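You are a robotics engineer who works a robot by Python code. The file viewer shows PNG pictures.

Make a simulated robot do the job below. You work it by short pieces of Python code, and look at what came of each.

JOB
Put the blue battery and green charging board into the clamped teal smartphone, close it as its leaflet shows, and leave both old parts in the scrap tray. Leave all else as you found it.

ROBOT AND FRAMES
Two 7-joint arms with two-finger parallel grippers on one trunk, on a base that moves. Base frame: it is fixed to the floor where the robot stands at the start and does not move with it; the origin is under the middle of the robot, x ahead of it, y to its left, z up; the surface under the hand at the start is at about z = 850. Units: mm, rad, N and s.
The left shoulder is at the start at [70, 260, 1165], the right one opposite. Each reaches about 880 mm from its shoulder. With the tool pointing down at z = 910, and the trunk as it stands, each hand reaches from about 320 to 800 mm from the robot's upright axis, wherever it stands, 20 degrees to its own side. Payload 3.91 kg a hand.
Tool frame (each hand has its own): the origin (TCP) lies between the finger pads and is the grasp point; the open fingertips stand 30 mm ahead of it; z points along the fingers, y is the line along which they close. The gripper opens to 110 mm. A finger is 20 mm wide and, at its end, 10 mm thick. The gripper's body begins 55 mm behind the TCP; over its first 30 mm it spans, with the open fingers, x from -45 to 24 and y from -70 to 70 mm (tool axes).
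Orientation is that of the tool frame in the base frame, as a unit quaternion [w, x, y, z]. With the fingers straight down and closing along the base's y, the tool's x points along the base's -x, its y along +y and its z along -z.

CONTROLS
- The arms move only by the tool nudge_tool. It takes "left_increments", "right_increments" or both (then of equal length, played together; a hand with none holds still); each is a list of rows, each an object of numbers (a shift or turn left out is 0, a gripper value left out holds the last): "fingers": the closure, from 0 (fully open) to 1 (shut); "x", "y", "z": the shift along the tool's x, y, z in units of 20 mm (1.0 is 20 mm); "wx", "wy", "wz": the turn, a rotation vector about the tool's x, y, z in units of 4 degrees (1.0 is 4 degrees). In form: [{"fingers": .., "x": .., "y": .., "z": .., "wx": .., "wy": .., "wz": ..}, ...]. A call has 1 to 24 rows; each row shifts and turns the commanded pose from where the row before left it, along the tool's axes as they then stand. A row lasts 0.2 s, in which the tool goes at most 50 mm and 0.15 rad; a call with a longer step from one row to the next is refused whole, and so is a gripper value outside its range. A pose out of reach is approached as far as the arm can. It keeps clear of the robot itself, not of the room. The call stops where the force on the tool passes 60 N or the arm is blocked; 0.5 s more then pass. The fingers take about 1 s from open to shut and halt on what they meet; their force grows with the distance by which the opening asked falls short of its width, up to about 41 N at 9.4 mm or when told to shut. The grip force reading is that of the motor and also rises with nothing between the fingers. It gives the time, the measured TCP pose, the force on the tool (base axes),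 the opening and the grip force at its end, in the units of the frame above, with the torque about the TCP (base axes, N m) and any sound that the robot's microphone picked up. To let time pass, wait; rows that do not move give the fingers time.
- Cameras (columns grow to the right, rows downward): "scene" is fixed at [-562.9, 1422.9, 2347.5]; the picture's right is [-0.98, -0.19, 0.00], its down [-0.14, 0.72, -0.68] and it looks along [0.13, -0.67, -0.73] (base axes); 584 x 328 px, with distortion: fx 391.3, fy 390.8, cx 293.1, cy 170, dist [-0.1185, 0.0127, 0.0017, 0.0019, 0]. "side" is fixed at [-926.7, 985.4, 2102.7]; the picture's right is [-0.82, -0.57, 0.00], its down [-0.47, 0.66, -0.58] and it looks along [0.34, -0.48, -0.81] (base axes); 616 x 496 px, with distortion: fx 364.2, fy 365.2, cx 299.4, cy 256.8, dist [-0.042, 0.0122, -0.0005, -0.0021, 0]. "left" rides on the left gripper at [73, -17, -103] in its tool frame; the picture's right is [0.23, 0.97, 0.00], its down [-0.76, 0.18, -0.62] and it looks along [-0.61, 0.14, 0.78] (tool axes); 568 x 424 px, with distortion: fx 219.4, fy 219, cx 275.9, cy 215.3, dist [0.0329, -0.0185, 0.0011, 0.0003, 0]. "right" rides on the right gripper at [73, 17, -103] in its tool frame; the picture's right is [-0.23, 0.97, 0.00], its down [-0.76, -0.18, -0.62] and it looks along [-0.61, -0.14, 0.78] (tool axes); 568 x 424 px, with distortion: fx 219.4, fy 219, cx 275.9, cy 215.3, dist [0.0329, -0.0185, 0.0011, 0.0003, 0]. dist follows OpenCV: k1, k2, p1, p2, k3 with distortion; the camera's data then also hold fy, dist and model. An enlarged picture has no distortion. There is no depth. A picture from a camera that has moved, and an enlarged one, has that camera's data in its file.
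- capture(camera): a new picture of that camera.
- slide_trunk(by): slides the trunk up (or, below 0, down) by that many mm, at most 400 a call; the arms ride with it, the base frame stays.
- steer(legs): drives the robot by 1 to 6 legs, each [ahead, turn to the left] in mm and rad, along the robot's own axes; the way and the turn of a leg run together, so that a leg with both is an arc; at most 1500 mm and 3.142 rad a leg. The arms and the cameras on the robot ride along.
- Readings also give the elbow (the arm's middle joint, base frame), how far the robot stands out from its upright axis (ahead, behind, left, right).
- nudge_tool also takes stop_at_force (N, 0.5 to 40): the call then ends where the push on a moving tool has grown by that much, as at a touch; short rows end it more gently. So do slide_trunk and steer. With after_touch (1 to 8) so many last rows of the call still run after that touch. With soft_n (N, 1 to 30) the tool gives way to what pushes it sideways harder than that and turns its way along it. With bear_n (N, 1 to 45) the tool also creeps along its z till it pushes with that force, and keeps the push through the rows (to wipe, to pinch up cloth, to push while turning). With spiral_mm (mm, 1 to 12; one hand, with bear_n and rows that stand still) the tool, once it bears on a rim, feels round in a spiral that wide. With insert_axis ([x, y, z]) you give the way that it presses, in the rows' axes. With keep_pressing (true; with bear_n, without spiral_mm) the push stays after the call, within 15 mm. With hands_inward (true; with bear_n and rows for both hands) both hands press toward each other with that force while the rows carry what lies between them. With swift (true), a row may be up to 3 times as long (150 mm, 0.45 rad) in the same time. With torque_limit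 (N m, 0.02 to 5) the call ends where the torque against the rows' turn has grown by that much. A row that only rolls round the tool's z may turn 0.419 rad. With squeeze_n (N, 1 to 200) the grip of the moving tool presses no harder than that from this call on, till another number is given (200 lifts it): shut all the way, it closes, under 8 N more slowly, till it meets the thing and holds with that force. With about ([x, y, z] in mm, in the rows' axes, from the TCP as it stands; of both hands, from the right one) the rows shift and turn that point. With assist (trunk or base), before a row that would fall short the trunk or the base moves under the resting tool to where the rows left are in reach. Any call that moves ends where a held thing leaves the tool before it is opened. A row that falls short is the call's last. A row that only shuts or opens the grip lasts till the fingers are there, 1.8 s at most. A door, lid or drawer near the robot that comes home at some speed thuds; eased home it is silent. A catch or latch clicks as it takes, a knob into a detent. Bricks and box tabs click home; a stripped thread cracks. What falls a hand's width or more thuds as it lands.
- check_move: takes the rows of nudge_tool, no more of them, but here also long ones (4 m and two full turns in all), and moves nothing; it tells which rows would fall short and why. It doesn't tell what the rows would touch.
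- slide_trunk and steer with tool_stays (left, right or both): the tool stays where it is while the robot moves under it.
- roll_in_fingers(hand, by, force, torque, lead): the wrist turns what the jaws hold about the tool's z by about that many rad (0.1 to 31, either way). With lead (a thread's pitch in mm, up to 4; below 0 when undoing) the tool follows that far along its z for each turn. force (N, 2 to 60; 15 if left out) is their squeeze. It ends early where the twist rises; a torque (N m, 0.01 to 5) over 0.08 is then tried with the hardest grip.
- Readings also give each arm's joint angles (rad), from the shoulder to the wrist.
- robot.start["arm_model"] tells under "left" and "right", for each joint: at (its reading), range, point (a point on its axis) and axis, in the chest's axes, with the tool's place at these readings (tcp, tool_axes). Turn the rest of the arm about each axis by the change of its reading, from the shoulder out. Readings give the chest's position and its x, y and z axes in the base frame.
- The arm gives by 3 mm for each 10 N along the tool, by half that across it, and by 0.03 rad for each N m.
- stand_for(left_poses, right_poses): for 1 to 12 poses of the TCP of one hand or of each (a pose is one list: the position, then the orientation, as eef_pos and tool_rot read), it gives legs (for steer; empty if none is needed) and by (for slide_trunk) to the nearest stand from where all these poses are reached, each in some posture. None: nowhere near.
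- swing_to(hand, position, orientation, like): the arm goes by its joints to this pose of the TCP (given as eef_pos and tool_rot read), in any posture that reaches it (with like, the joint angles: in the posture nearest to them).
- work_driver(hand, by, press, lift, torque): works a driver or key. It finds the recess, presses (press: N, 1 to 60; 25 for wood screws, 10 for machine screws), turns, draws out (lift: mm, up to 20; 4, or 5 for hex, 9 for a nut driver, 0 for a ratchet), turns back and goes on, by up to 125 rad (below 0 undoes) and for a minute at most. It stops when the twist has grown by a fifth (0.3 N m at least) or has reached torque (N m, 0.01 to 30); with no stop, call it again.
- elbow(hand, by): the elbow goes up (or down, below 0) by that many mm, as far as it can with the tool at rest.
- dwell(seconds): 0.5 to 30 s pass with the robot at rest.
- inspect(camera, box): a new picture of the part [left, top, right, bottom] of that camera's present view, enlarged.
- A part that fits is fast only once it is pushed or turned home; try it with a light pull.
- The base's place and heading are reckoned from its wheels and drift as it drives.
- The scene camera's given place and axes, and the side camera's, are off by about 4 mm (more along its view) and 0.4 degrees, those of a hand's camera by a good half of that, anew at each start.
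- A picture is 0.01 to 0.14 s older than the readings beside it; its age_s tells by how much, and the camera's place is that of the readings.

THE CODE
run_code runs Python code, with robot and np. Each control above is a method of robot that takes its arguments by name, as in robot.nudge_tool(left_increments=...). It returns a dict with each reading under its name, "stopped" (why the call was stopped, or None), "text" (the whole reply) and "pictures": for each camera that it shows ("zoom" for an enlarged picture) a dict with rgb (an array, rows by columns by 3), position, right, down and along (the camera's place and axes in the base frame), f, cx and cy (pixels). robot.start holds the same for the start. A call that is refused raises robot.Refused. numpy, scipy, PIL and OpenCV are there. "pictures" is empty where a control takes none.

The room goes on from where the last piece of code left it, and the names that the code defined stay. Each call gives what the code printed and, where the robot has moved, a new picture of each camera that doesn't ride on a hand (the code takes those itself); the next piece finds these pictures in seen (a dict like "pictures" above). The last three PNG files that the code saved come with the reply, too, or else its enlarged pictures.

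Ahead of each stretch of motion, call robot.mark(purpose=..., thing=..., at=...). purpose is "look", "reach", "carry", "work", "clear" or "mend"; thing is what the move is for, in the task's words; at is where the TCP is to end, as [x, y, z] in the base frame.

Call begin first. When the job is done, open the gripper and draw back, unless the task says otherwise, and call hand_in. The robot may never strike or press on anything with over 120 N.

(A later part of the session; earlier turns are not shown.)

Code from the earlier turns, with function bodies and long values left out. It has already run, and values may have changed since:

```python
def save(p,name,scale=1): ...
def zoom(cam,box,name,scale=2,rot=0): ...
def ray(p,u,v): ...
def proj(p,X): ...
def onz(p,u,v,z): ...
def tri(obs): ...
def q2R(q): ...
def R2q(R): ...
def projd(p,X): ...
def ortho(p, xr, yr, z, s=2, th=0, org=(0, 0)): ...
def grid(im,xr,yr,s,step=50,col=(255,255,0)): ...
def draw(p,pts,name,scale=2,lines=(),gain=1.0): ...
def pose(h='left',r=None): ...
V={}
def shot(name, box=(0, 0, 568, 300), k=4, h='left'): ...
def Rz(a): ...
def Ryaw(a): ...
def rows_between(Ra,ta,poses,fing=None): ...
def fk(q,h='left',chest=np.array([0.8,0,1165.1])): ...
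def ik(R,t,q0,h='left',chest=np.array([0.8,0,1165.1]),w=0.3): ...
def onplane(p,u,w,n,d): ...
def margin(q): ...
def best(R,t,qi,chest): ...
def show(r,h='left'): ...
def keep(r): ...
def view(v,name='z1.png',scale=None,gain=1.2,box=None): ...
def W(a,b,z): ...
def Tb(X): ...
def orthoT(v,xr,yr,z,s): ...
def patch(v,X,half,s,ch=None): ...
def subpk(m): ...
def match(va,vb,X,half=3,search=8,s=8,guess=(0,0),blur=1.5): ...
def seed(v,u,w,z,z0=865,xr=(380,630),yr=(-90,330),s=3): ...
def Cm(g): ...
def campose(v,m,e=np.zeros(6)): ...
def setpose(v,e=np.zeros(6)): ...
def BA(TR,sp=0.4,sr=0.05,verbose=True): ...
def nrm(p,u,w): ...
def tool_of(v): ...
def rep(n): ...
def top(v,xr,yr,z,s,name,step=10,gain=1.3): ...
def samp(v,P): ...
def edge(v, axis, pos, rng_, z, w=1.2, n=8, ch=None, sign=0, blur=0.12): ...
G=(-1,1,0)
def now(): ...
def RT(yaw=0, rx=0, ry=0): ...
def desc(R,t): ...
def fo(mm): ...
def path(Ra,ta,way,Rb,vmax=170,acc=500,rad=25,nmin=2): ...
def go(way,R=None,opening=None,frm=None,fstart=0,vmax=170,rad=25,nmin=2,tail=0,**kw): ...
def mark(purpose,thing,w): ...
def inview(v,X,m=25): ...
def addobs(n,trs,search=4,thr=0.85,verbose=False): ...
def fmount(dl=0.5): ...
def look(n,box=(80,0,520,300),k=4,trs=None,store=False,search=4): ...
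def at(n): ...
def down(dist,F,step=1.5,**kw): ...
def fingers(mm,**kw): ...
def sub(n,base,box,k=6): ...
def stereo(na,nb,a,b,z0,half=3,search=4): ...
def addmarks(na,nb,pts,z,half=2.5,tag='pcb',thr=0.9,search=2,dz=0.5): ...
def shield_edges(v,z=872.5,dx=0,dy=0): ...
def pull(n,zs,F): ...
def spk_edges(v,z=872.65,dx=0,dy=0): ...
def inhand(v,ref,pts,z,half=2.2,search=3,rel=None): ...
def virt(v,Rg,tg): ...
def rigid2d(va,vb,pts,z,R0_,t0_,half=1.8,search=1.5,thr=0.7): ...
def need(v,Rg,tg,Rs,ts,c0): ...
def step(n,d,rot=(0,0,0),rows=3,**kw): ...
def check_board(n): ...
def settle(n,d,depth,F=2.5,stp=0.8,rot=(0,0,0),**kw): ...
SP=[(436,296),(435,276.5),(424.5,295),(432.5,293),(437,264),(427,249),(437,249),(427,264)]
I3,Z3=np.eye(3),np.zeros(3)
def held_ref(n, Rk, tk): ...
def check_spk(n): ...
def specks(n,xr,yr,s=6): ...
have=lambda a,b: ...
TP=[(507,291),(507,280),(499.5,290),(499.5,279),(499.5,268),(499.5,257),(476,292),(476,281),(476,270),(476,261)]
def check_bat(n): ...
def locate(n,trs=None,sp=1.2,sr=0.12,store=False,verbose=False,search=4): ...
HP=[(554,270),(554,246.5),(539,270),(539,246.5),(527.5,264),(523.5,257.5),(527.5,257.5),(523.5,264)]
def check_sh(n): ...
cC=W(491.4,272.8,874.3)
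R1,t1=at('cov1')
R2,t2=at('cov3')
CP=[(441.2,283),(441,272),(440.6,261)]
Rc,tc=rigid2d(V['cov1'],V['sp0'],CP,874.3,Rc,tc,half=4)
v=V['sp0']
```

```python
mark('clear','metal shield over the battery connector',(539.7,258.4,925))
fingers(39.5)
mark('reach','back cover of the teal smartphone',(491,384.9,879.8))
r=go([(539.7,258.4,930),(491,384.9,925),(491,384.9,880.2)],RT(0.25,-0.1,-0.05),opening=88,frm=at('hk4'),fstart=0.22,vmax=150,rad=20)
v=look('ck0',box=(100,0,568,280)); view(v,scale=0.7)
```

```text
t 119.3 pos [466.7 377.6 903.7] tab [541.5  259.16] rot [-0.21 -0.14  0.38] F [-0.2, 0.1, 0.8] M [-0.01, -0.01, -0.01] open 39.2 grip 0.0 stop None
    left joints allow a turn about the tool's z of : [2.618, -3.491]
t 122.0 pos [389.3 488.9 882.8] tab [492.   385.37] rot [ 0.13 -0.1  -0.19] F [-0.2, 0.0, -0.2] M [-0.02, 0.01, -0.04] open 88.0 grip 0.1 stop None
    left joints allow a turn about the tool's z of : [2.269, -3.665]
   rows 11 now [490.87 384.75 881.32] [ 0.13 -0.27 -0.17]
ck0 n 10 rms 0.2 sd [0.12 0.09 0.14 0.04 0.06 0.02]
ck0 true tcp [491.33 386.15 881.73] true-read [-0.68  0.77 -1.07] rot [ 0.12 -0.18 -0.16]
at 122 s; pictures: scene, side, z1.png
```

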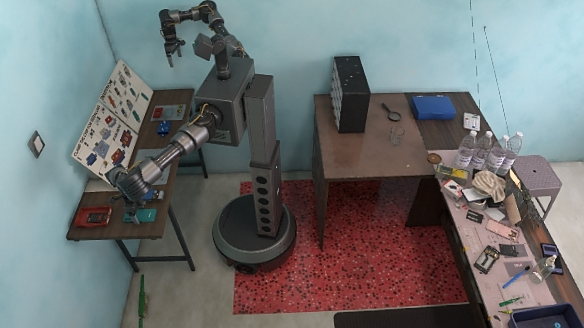

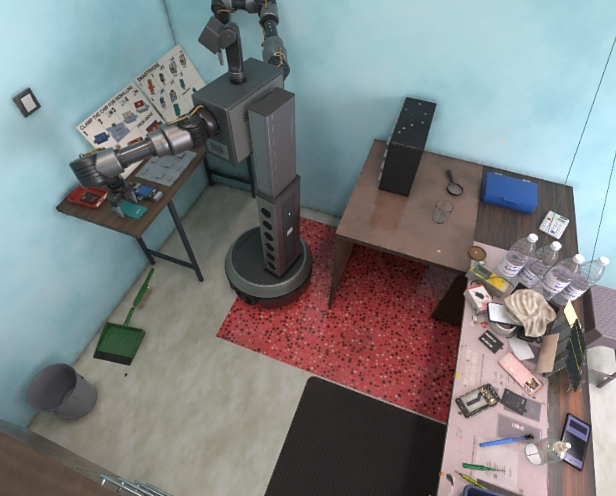

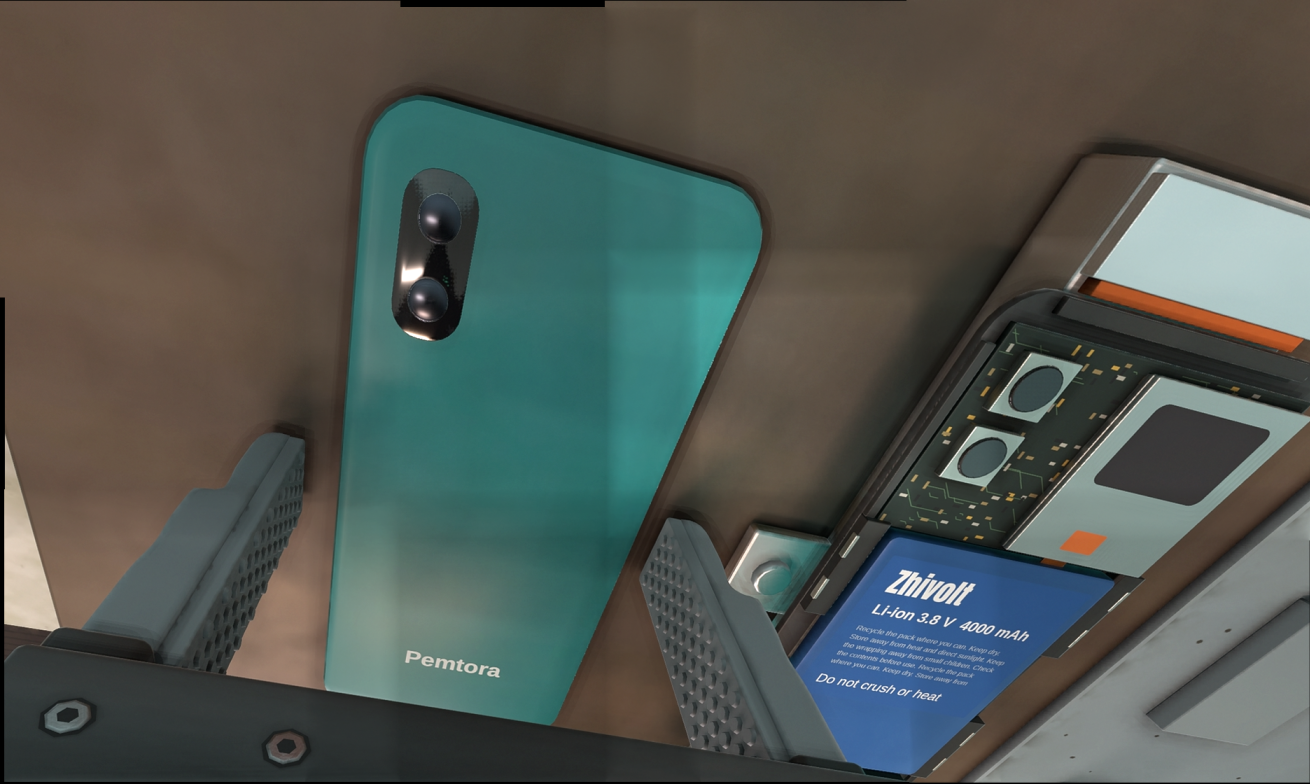

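```python
print('shield',end=''); rigid2d(V['sh2z'],V['ck0'],HP,872.6,I3,Z3,half=2.5)
print('battery',end=''); rigid2d(V['ob0z'],V['ck0'],TP,872.63,I3,Z3,half=4)
print('speaker',end=''); rigid2d(V['sp2z'],V['nb4z'],SP,872.65,I3,Z3,half=2.5)
zoom('side',[128,175,168,207],'z2.png')
Ra,ta=at('ck0')
rows=rows_between(Ra,ta,[(Rz(0.2)@Ra,ta+W(-0.2,-0.9,-1.9))]*3,[None,None,1.0])
r=keep(robot.nudge_tool(left_increments=rows,squeeze_n=35))
v=look('ck1',box=(100,0,568,280)); view(v,scale=0.7)
def cov_edges(v):
    l=edge(v,'y',310.35,(510,555),873,ch=G,w=2);r_=edge(v,'y',235.5,(510,555),873,ch=G,w=2);f_=edge(v,'x',568.8,(250,295),873,ch=G,w=2)
    l2=edge(v,'y',309.9,(437,470),873,ch=G,w=2);r2=edge(v,'y',235.1,(437,470),873,ch=G,w=2)
    print('   L',l,l2,'R',r_,r2,'far',f_); return l,l2,r_,r2,f_
cov_edges(V['cov1'])
Rc=Rz(0); tc=W(490.96,384.75,853.85)-cC
cov_edges(virt(V['ck1'],Rc,tc))
```

```text
shield  fit n 8 [ 0.01 -0.02  0.06] res 0.08
battery  fit n 10 [-0.01  0.05  0.31] res 0.01
speaker  fit n 8 [-0.05 -0.02 -0.09] res 0.06
14.75 times; it has an f, cx and cy of its own
t 123.4 pos [389.1 488.6 880.9] tab [491.74 385.13] rot [ 0.15 -0.33  0.27] F [0.0, -1.0, -0.2] M [-0.04, -0.01, -0.03] open 74.5 grip 32.6 stop None
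    left joints allow a turn about the tool's z of : [2.269, -3.665]
ck1 n 9 rms 0.22 sd [0.12 0.09 0.14 0.04 0.06 0.02]
ck1 true tcp [491.96 384.19 879.08] true-read [ 0.22 -0.93 -1.82] rot [ 0.08 -0.21  0.32]
   L (310.35, 0.4, 0.03) (310.04, 0.17, 0.01) R (235.5, 0.24, 0.01) (235.17, 0.22, 0.01) far (568.84, 0.25, 0.01)
   L (309.91, 0.1, 0.01) (309.78, 0.05, 0.02) R (235.17, 0.08, 0.01) (235.07, 0.07, 0.01) far (568.68, 0.11, 0.01)
at 123 s; pictures: scene, side, z2.png, z1.png
```

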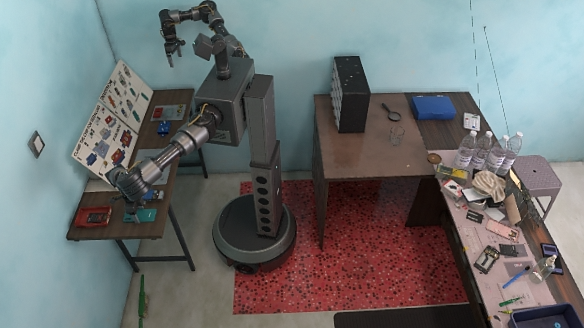

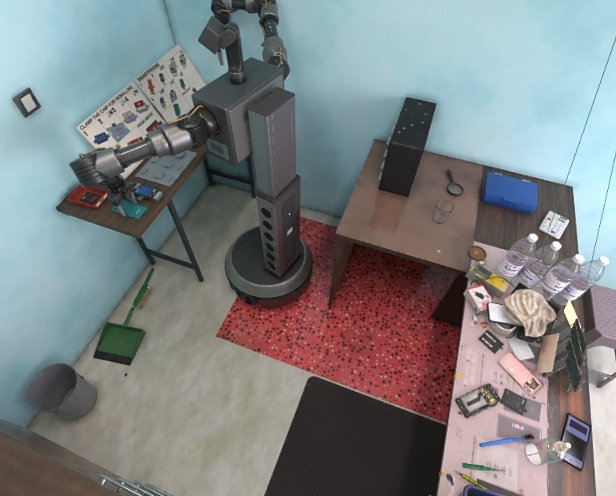

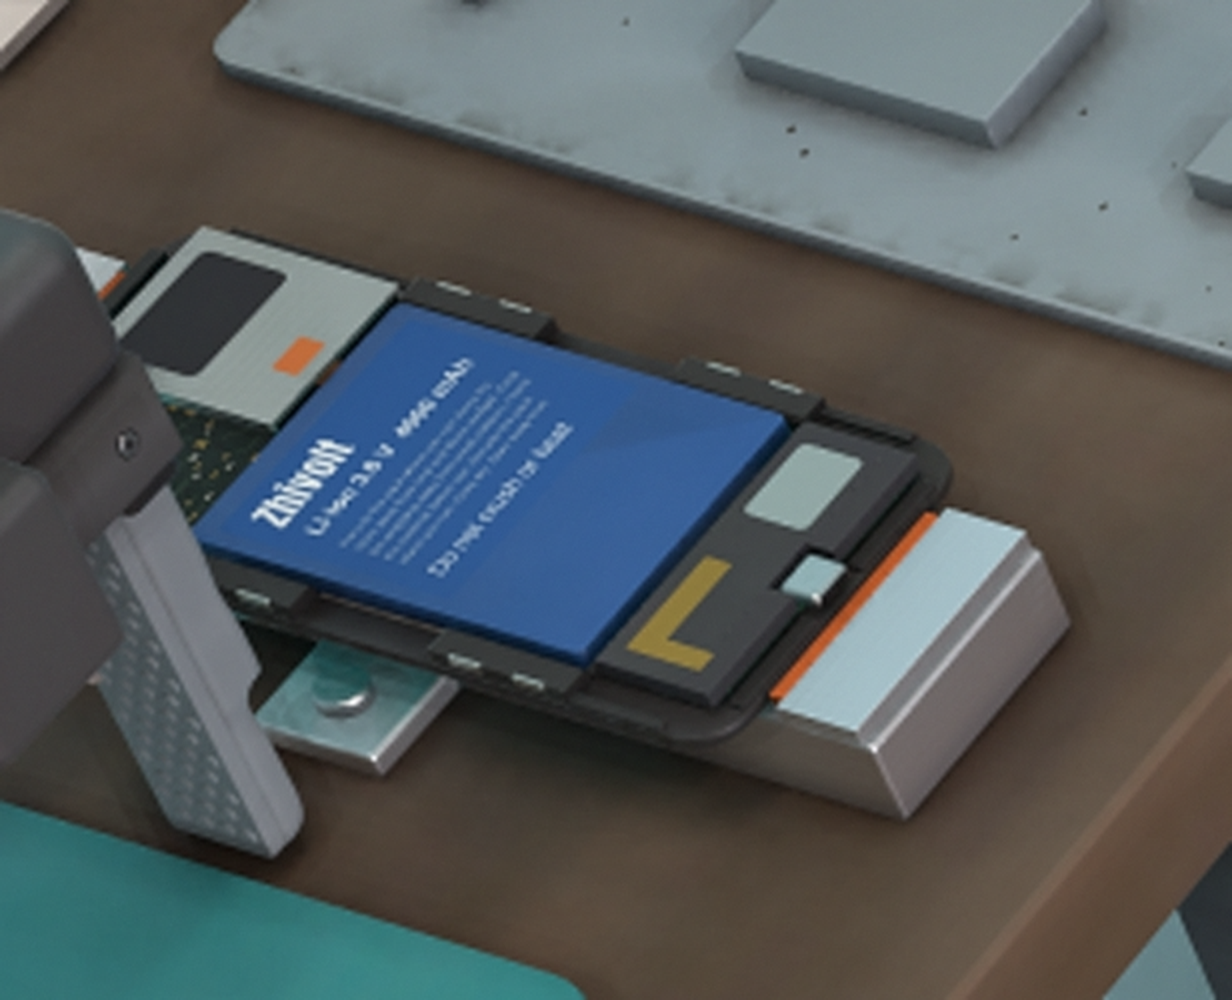

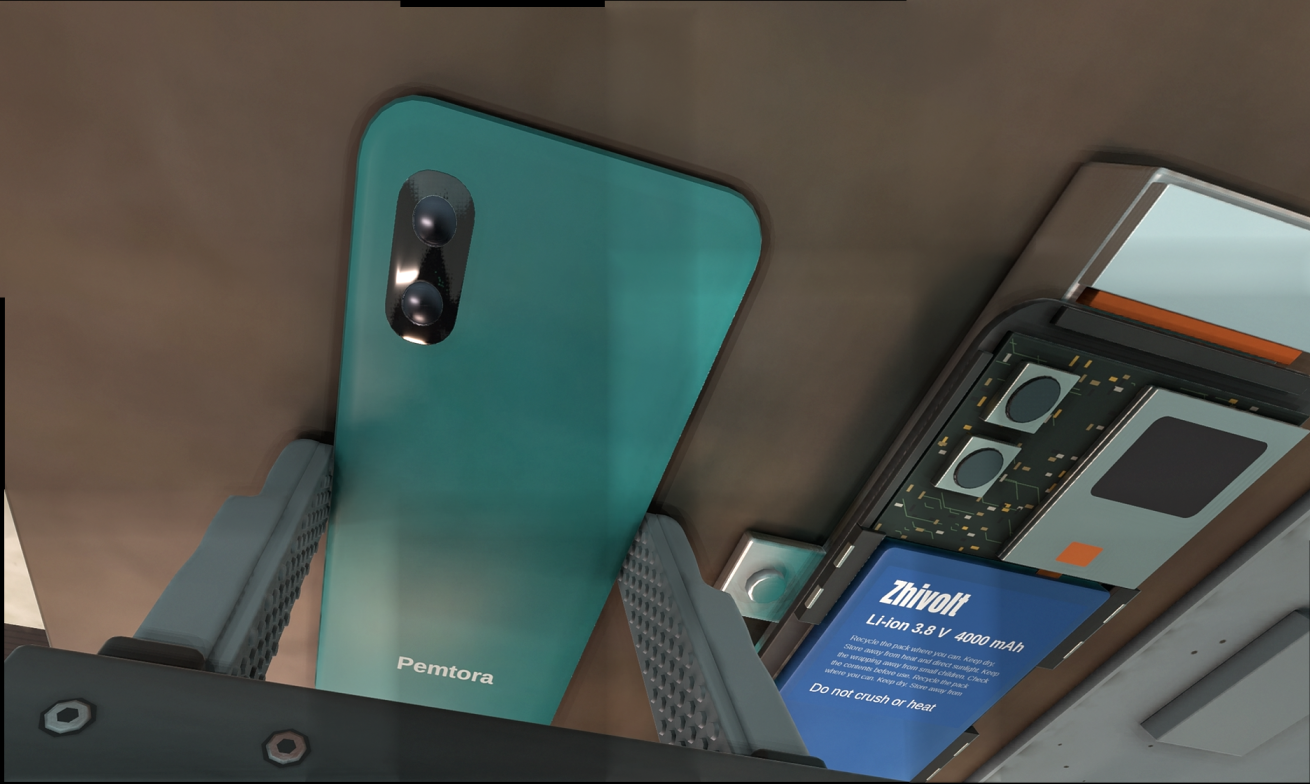

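```python
def cover_pose(v,Rg,tg):
    for it in range(2):
        vv=virt(v,Rg,tg); r0=V['cov1']; o=[]
        for ax,pos,rg_ in (('y',310.35,(515,555)),('y',235.5,(515,555)),('y',310.0,(440,470)),('y',235.15,(440,470)),('x',568.8,(250,295))):
            o.append(edge(vv,ax,pos,rg_,873,ch=G,w=1.5)[0]-edge(r0,ax,pos,rg_,873,ch=G,w=1.5)[0])
        lg=[match(r0,vv,W(a,b,874.3),half=4,search=2,s=12) for a,b in CP]
        dl=np.mean([Tb(m[0]-W(a,b,874.3)) for m,(a,b) in zip(lg,CP)],0)
        yf,yn=(o[0]+o[1])/2,(o[2]+o[3])/2
        yaw=np.degrees((yf-yn)/80); dy=yn+(yf-yn)*(491.4-455)/80; dx=o[4]
        if it==0: print('  cover vs guess dx,dy,yaw',np.round([dx,dy,yaw],2),'width far/near',np.round([o[0]-o[1],o[2]-o[3]],2),'logo',np.round(dl[:2],2))
        Rd=Rz(yaw); td=cC+W(dx,dy,0)-Rd@cC
        Rg,tg=Rg@Rd,Rg@td+tg
    return Rg,tg
Rc,tc=cover_pose(V['ck1'],Rc,tc)
Rn,tn,e,er=need(V['ck1'],Rc,tc,I3,Z3,cC); g,gr=desc(Rn,tn); print(g,gr)
relC=held_ref('ck1',Rc,tc)
mark('carry','back cover of the teal smartphone',tuple(g))
a=Tb(at('ck1')[1])
r=go([(a[0],a[1],924),(g[0],g[1],926),(g[0],g[1],g[2]+8)],Rn,frm=at('ck1'),vmax=140,rad=16)
def check_cov(n):
    v=look(n,box=(100,0,568,280)); view(v,scale=0.7)
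    R2,t2=tool_of(v); Rg=R2@relC[0].T; tg=t2-Rg@relC[1]
    Rg,tg=cover_pose(v,Rg,tg); return need(v,Rg,tg,I3,Z3,cC)
Rn,tn,e,er=check_cov('ck2')
```

```text
cover vs guess dx,dy,yaw [-0.17 -0.29 -0.15] width far/near [-0.13 -0.16] logo [ 0.07 -0.12]
  part minus seat [ -0.6  111.67 -20.45] [ 0.    0.   -0.15]
[492.56 272.53 899.53] [ 0.08 -0.21  0.48]
t 125.8 pos [416.8 379.5 908.1] tab [493.4  272.58] rot [ 0.14 -0.21  0.27] F [0.2, -0.3, 0.2] M [-0.02, -0.01, 0.0] open 74.5 grip 33.3 stop None
    left joints allow a turn about the tool's z of : [2.618, -3.316]
   rows 10 now [492.84 271.72 907.72] [ 0.04 -0.38  0.33]
ck2 n 12 rms 0.12 sd [0.12 0.08 0.16 0.03 0.03 0.02]
ck2 true tcp [492.75 273.21 907.88] true-read [-0.65  0.63 -0.22] rot [ 0.14 -0.18  0.3 ]
  cover vs guess dx,dy,yaw [ 0.01  0.01 -0.  ] width far/near [-0.12 -0.13] logo [0.24 0.02]
  part minus seat [0.19 0.72 8.35] [ 0.05  0.03 -0.19]
at 126 s; pictures: scene, side, z1.png
```

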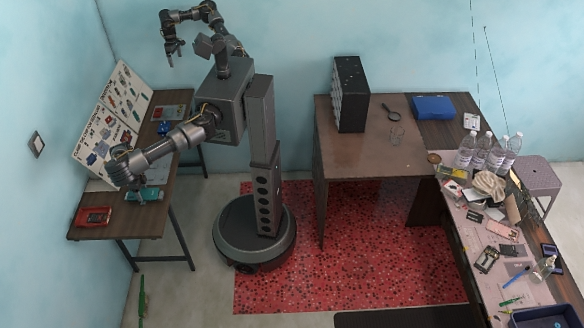

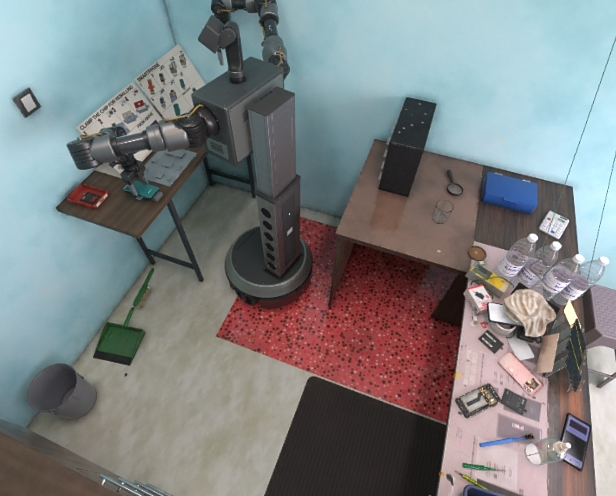

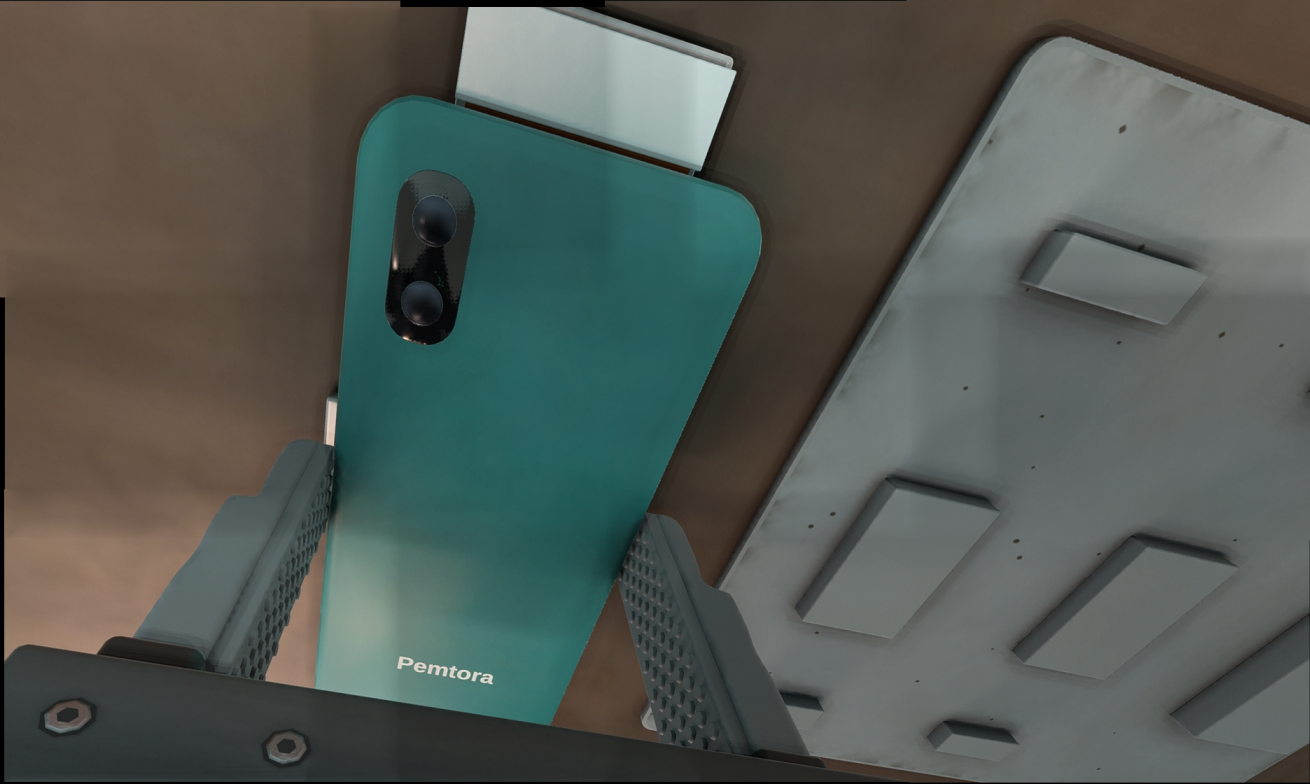

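```python
r=settle('ck2',(-0.1,-0.45),10.8,F=3,stp=1.2)
Rn,tn,e,er=check_cov('ck3')
zoom('side',[125,172,170,208],'z2.png');
```

```text
t 128.5 pos [416.7 379.5 901.9] tab [493.3 272.6] rot [ 0.15 -0.33  0.27] F [0.2, -0.8, 0.3] M [-0.03, -0.01, 0.03] open 74.5 grip 32.5 stop stopped in row 11 (left hand): the force on the tool changed by as much as was asked; the commanded pose now lies on the row's line, as far along as the tool got
    left joints allow a turn about the tool's z of : [2.618, -3.316]
ck3 n 11 rms 0.11 sd [0.12 0.07 0.15 0.03 0.03 0.02]
ck3 true tcp [492.42 272.84 899.58] true-read [-0.88  0.24 -2.32] rot [ 0.11 -0.22  0.3 ]
  cover vs guess dx,dy,yaw [ 0.01  0.01 -0.  ] width far/near [-0.12 -0.13] logo [0.23 0.02]
  part minus seat [0.18 0.33 0.05] [ 0.03 -0.01 -0.18]
13.44 times; it has an f, cx and cy of its own
at 128 s; pictures: scene, side, z1.png, z2.png
```

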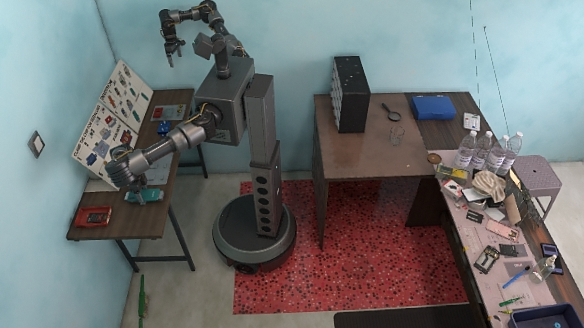

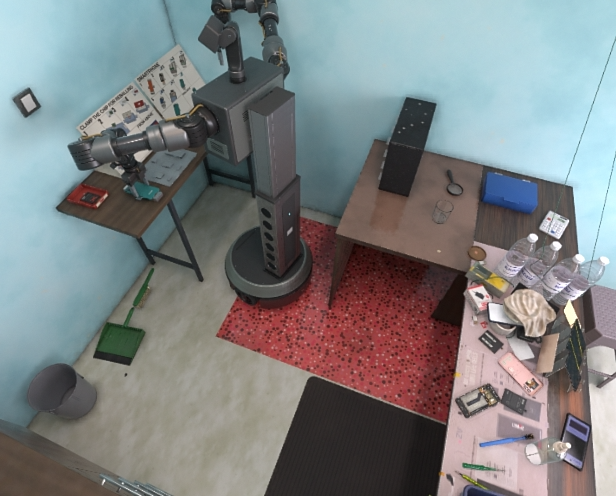

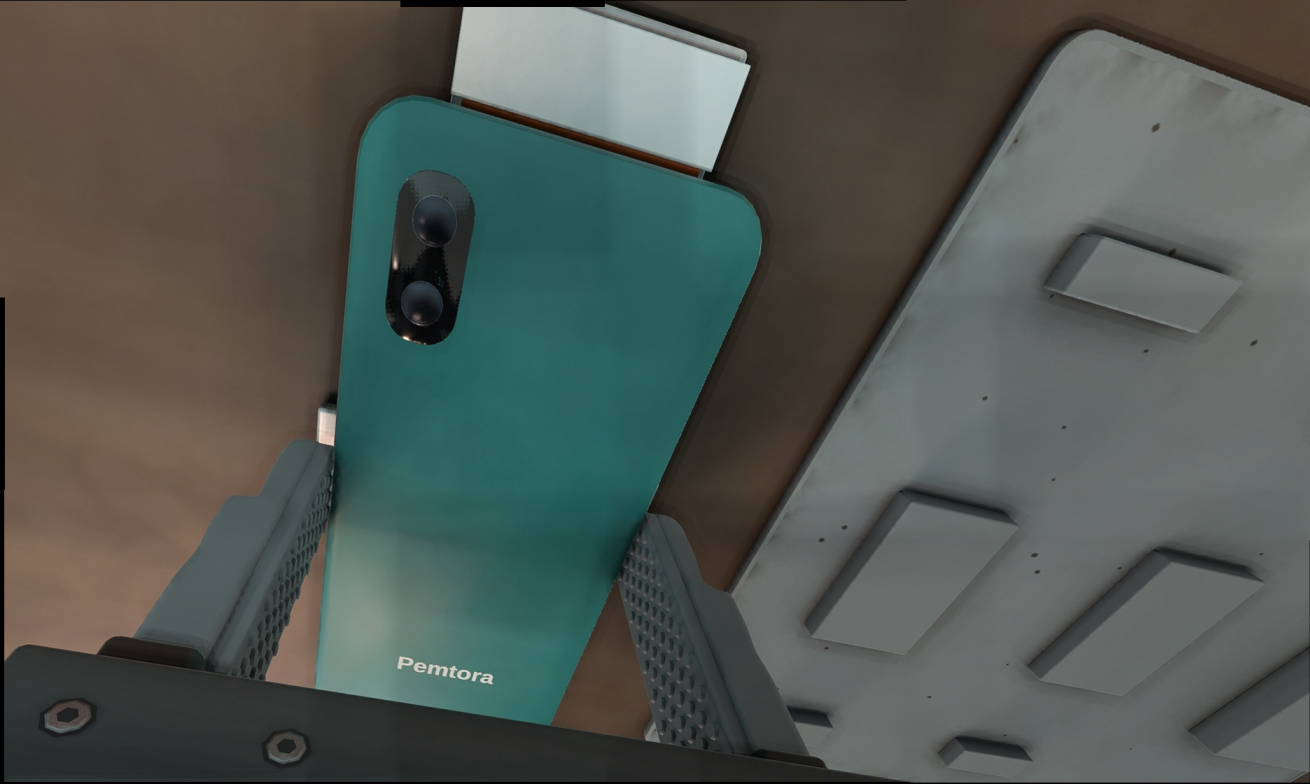

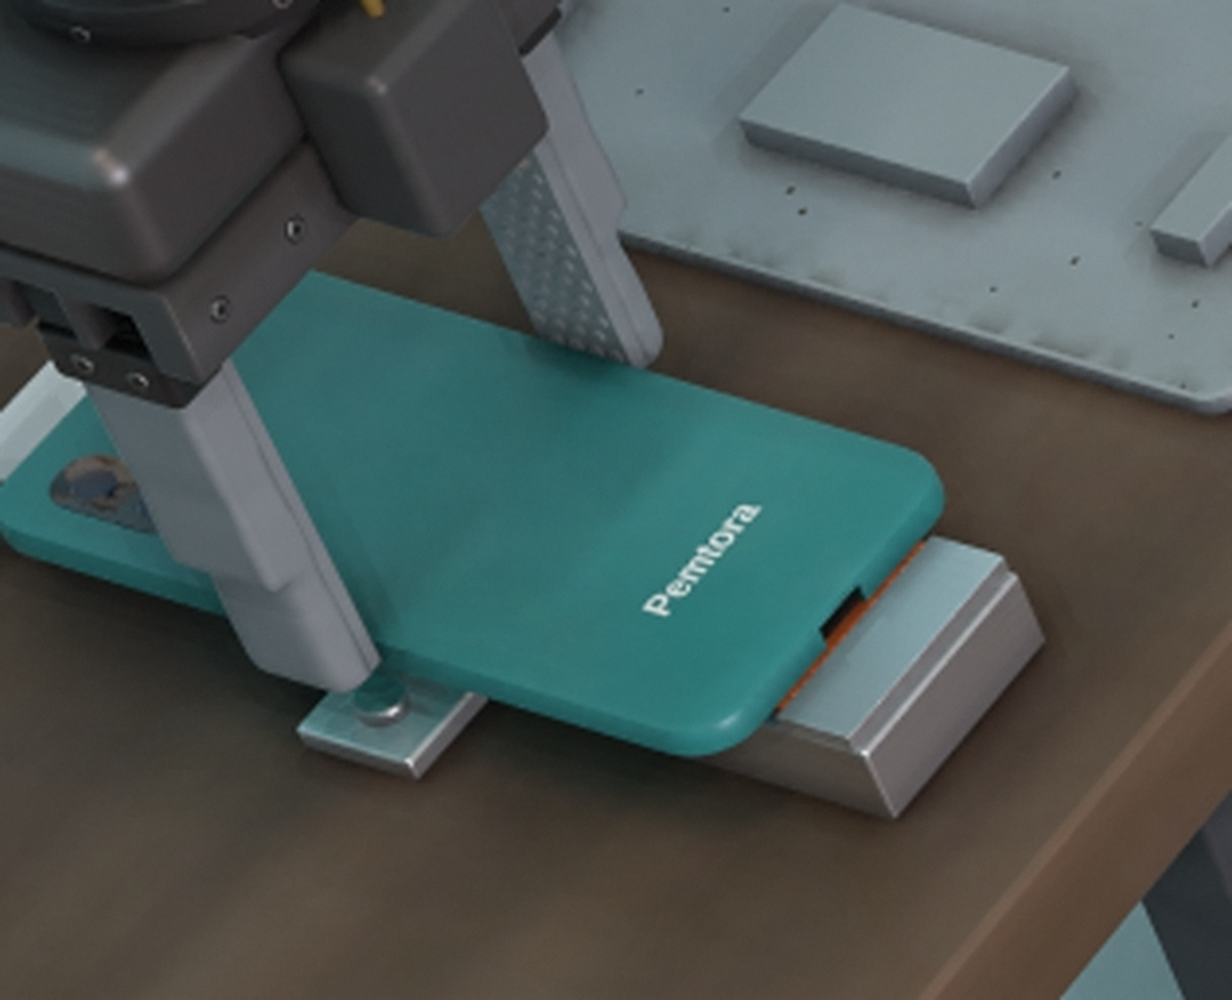

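```python
mark('work','back cover of the teal smartphone',(492.3,272.6,899.4))
r=settle('ck3',(-0.1,-0.25),6.5,F=15,stp=1.0)
Rn,tn,e,er=check_cov('ck4')
```

```text
t 130.6 pos [416.9 379.2 902.1] tab [493.43 272.26] rot [ 0.15 -0.33  0.27] F [0.1, 0.2, -0.3] M [0.02, -0.01, 0.01] open 74.5 grip 32.6 stop stopped in row 8 (left hand): the force on the tool changed by as much as was asked; the commanded pose now lies on the row's line, as far along as the tool got
    left joints allow a turn about the tool's z of : [2.618, -3.316]
    heard : snap
ck4 n 11 rms 0.11 sd [0.12 0.07 0.15 0.03 0.03 0.02]
ck4 true tcp [492.53 272.54 899.77] true-read [-0.9   0.28 -2.33] rot [ 0.12 -0.31  0.32]
  cover vs guess dx,dy,yaw [0.   0.01 0.  ] width far/near [-0.14 -0.08] logo [0.13 0.01]
  part minus seat [0.01 0.03 0.23] [ 0.04 -0.1  -0.16]
at 131 s; pictures: scene, side, z1.png
```

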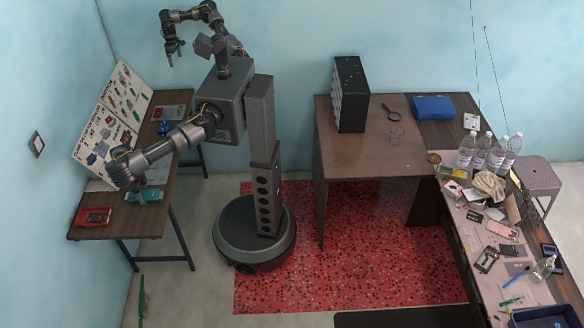

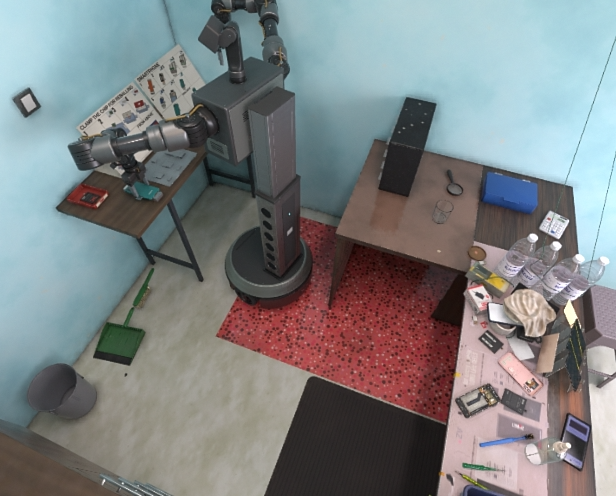

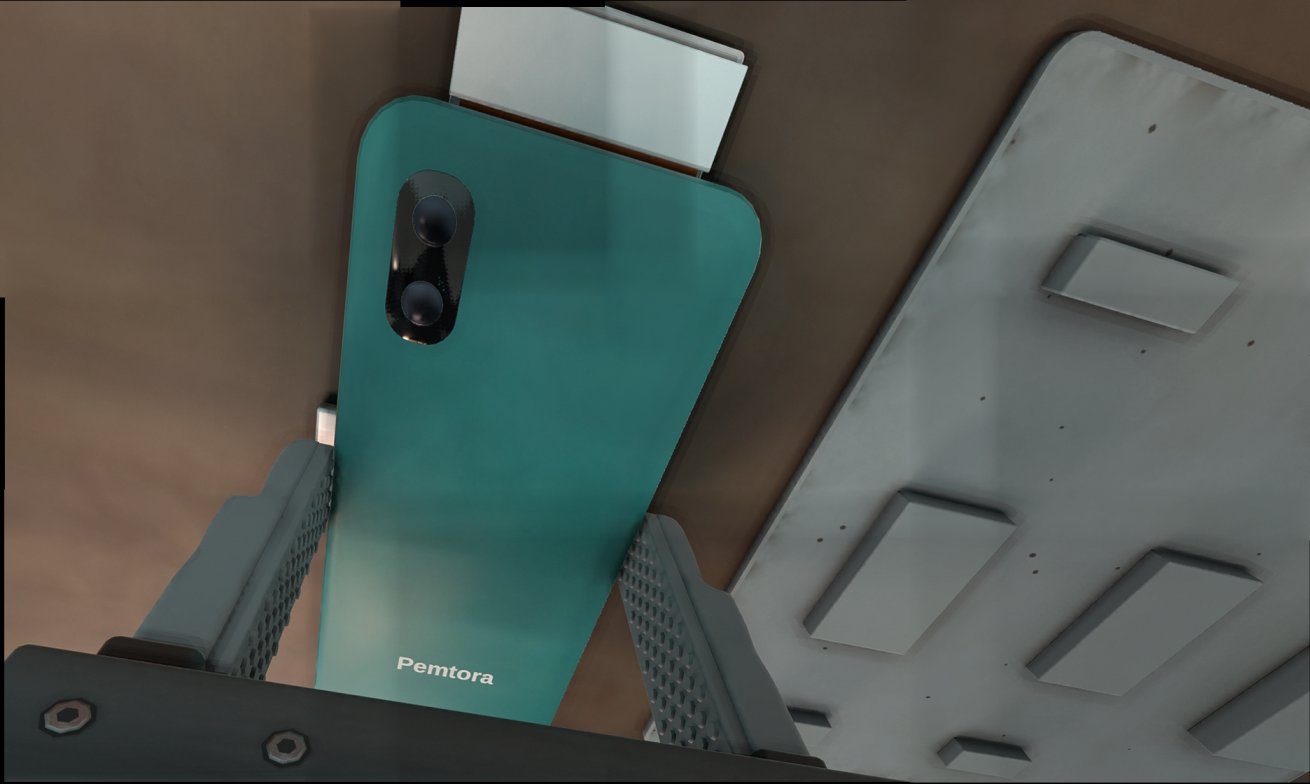

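```python
mark('clear','back cover of the teal smartphone',(492,275,1020))
fingers(88)
r=go([(492.5,272.6,1020)],frm=at('ck4'),opening=110,vmax=170)
v=look('end',box=(0,0,568,280)); view(v,scale=0.6)
cov_edges(V['h1']); cov_edges(v)
print('near edge',edge(V['h1'],'x',414,(250,295),873,ch=G),edge(v,'x',414,(250,295),873,ch=G))
zoom('scene',[62,180,172,238],'z2.png'); zoom('side',[60,160,175,215],'z3.png');
```

```text
t 131.2 pos [415.3 378.4 900.5] tab [491.69 271.85] rot [ 0.15 -0.33  0.27] F [0.2, 0.0, 0.1] M [0.0, 0.01, 0.02] open 88.6 grip 0.0 stop None
    left joints allow a turn about the tool's z of : [2.618, -3.316]
t 132.8 pos [ 416.6  377.8 1022.5] tab [492.81 270.97] rot [-0.01  0.11  0.38] F [-0.4, 0.5, 0.5] M [-0.04, 0.01, -0.04] open 109.6 grip 0.0 stop None
    left joints allow a turn about the tool's z of : [2.793, -3.142]
   rows 6 now [ 491.68  270.59 1020.41] [-0.03 -0.01  0.4 ]
end n 20 rms 0.05 sd [0.16 0.1  0.13 0.02 0.03 0.01]
end true tcp [ 492.33  271.28 1019.89] true-read [-0.48  0.31 -2.61] rot [0.06 0.02 0.38]
   L (310.48, 0.25, 0.01) (310.12, 0.25, 0.01) R (235.42, 0.29, 0.01) (235.14, 0.2, 0.01) far (568.86, 0.25, 0.01)
   L (310.36, 0.09, 0.01) (310.22, 0.04, 0.01) R (235.31, 0.17, 0.01) (235.2, -0.0, 0.03) far (568.84, 0.1, 0.01)
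near edge (413.95, 0.23, 0.01) (413.97, -0.01, 0.01)
4.84 times; it has an f, cx and cy of its own
5.22 times; it has an f, cx and cy of its own
at 133 s; pictures: scene, side, z1.png, z2.png, z3.png
```

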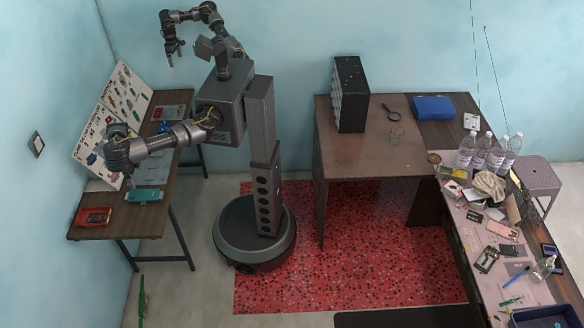

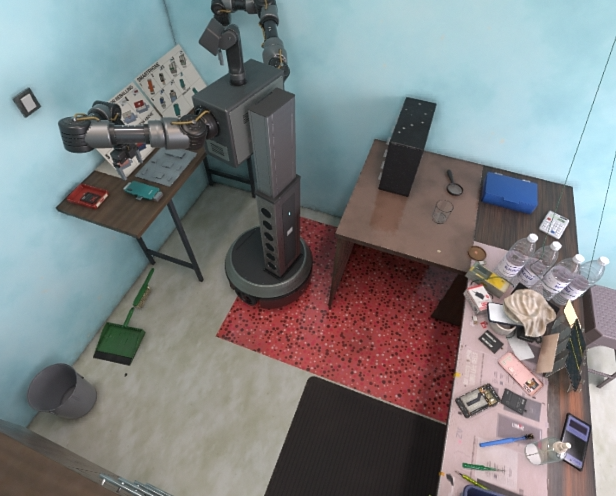

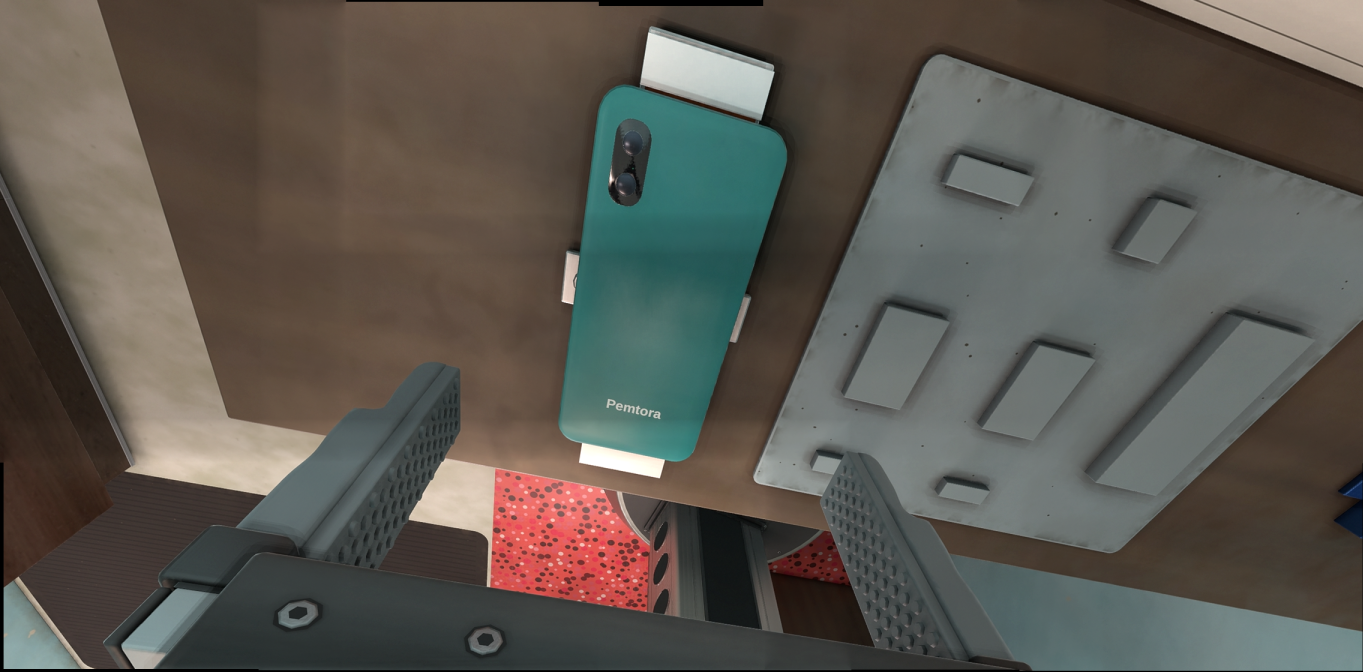

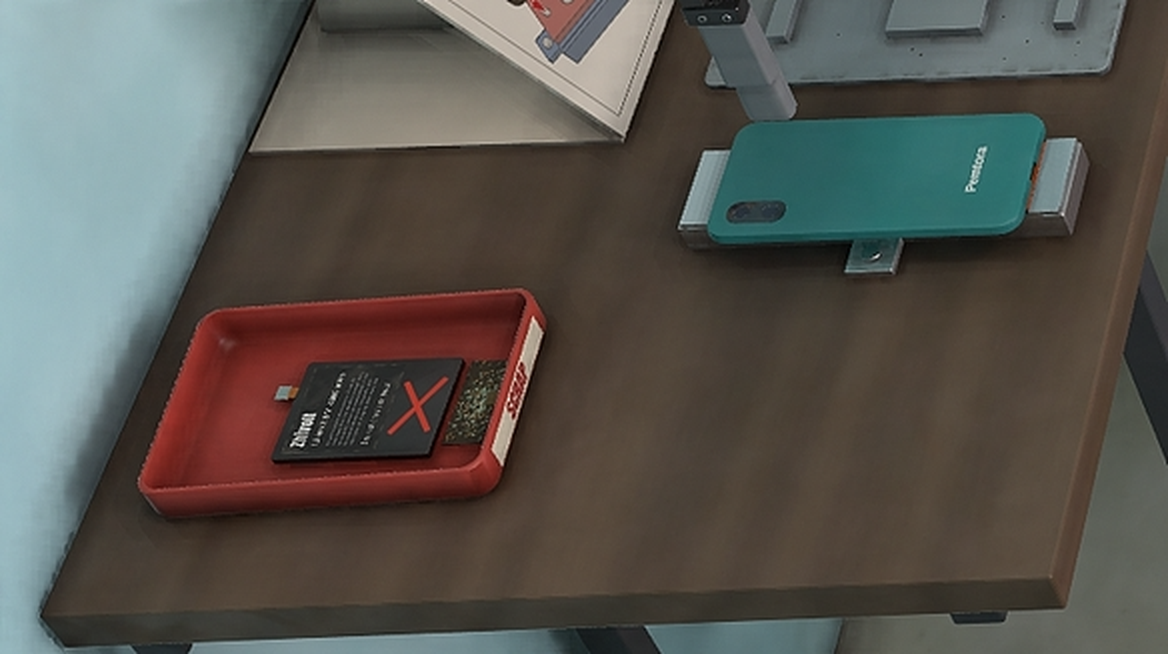

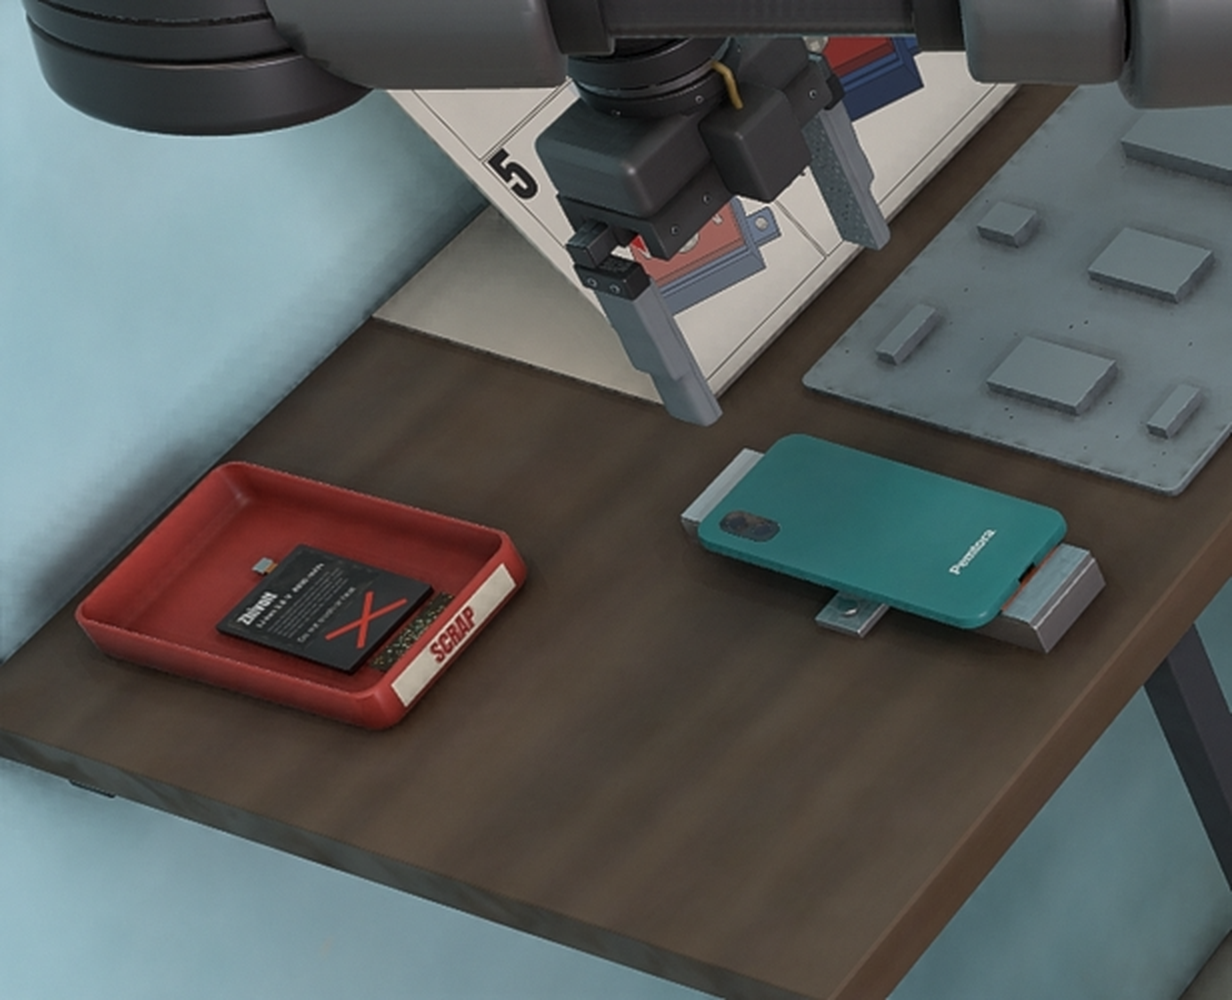

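Request:
hand_in()

```text
Handed in.
```

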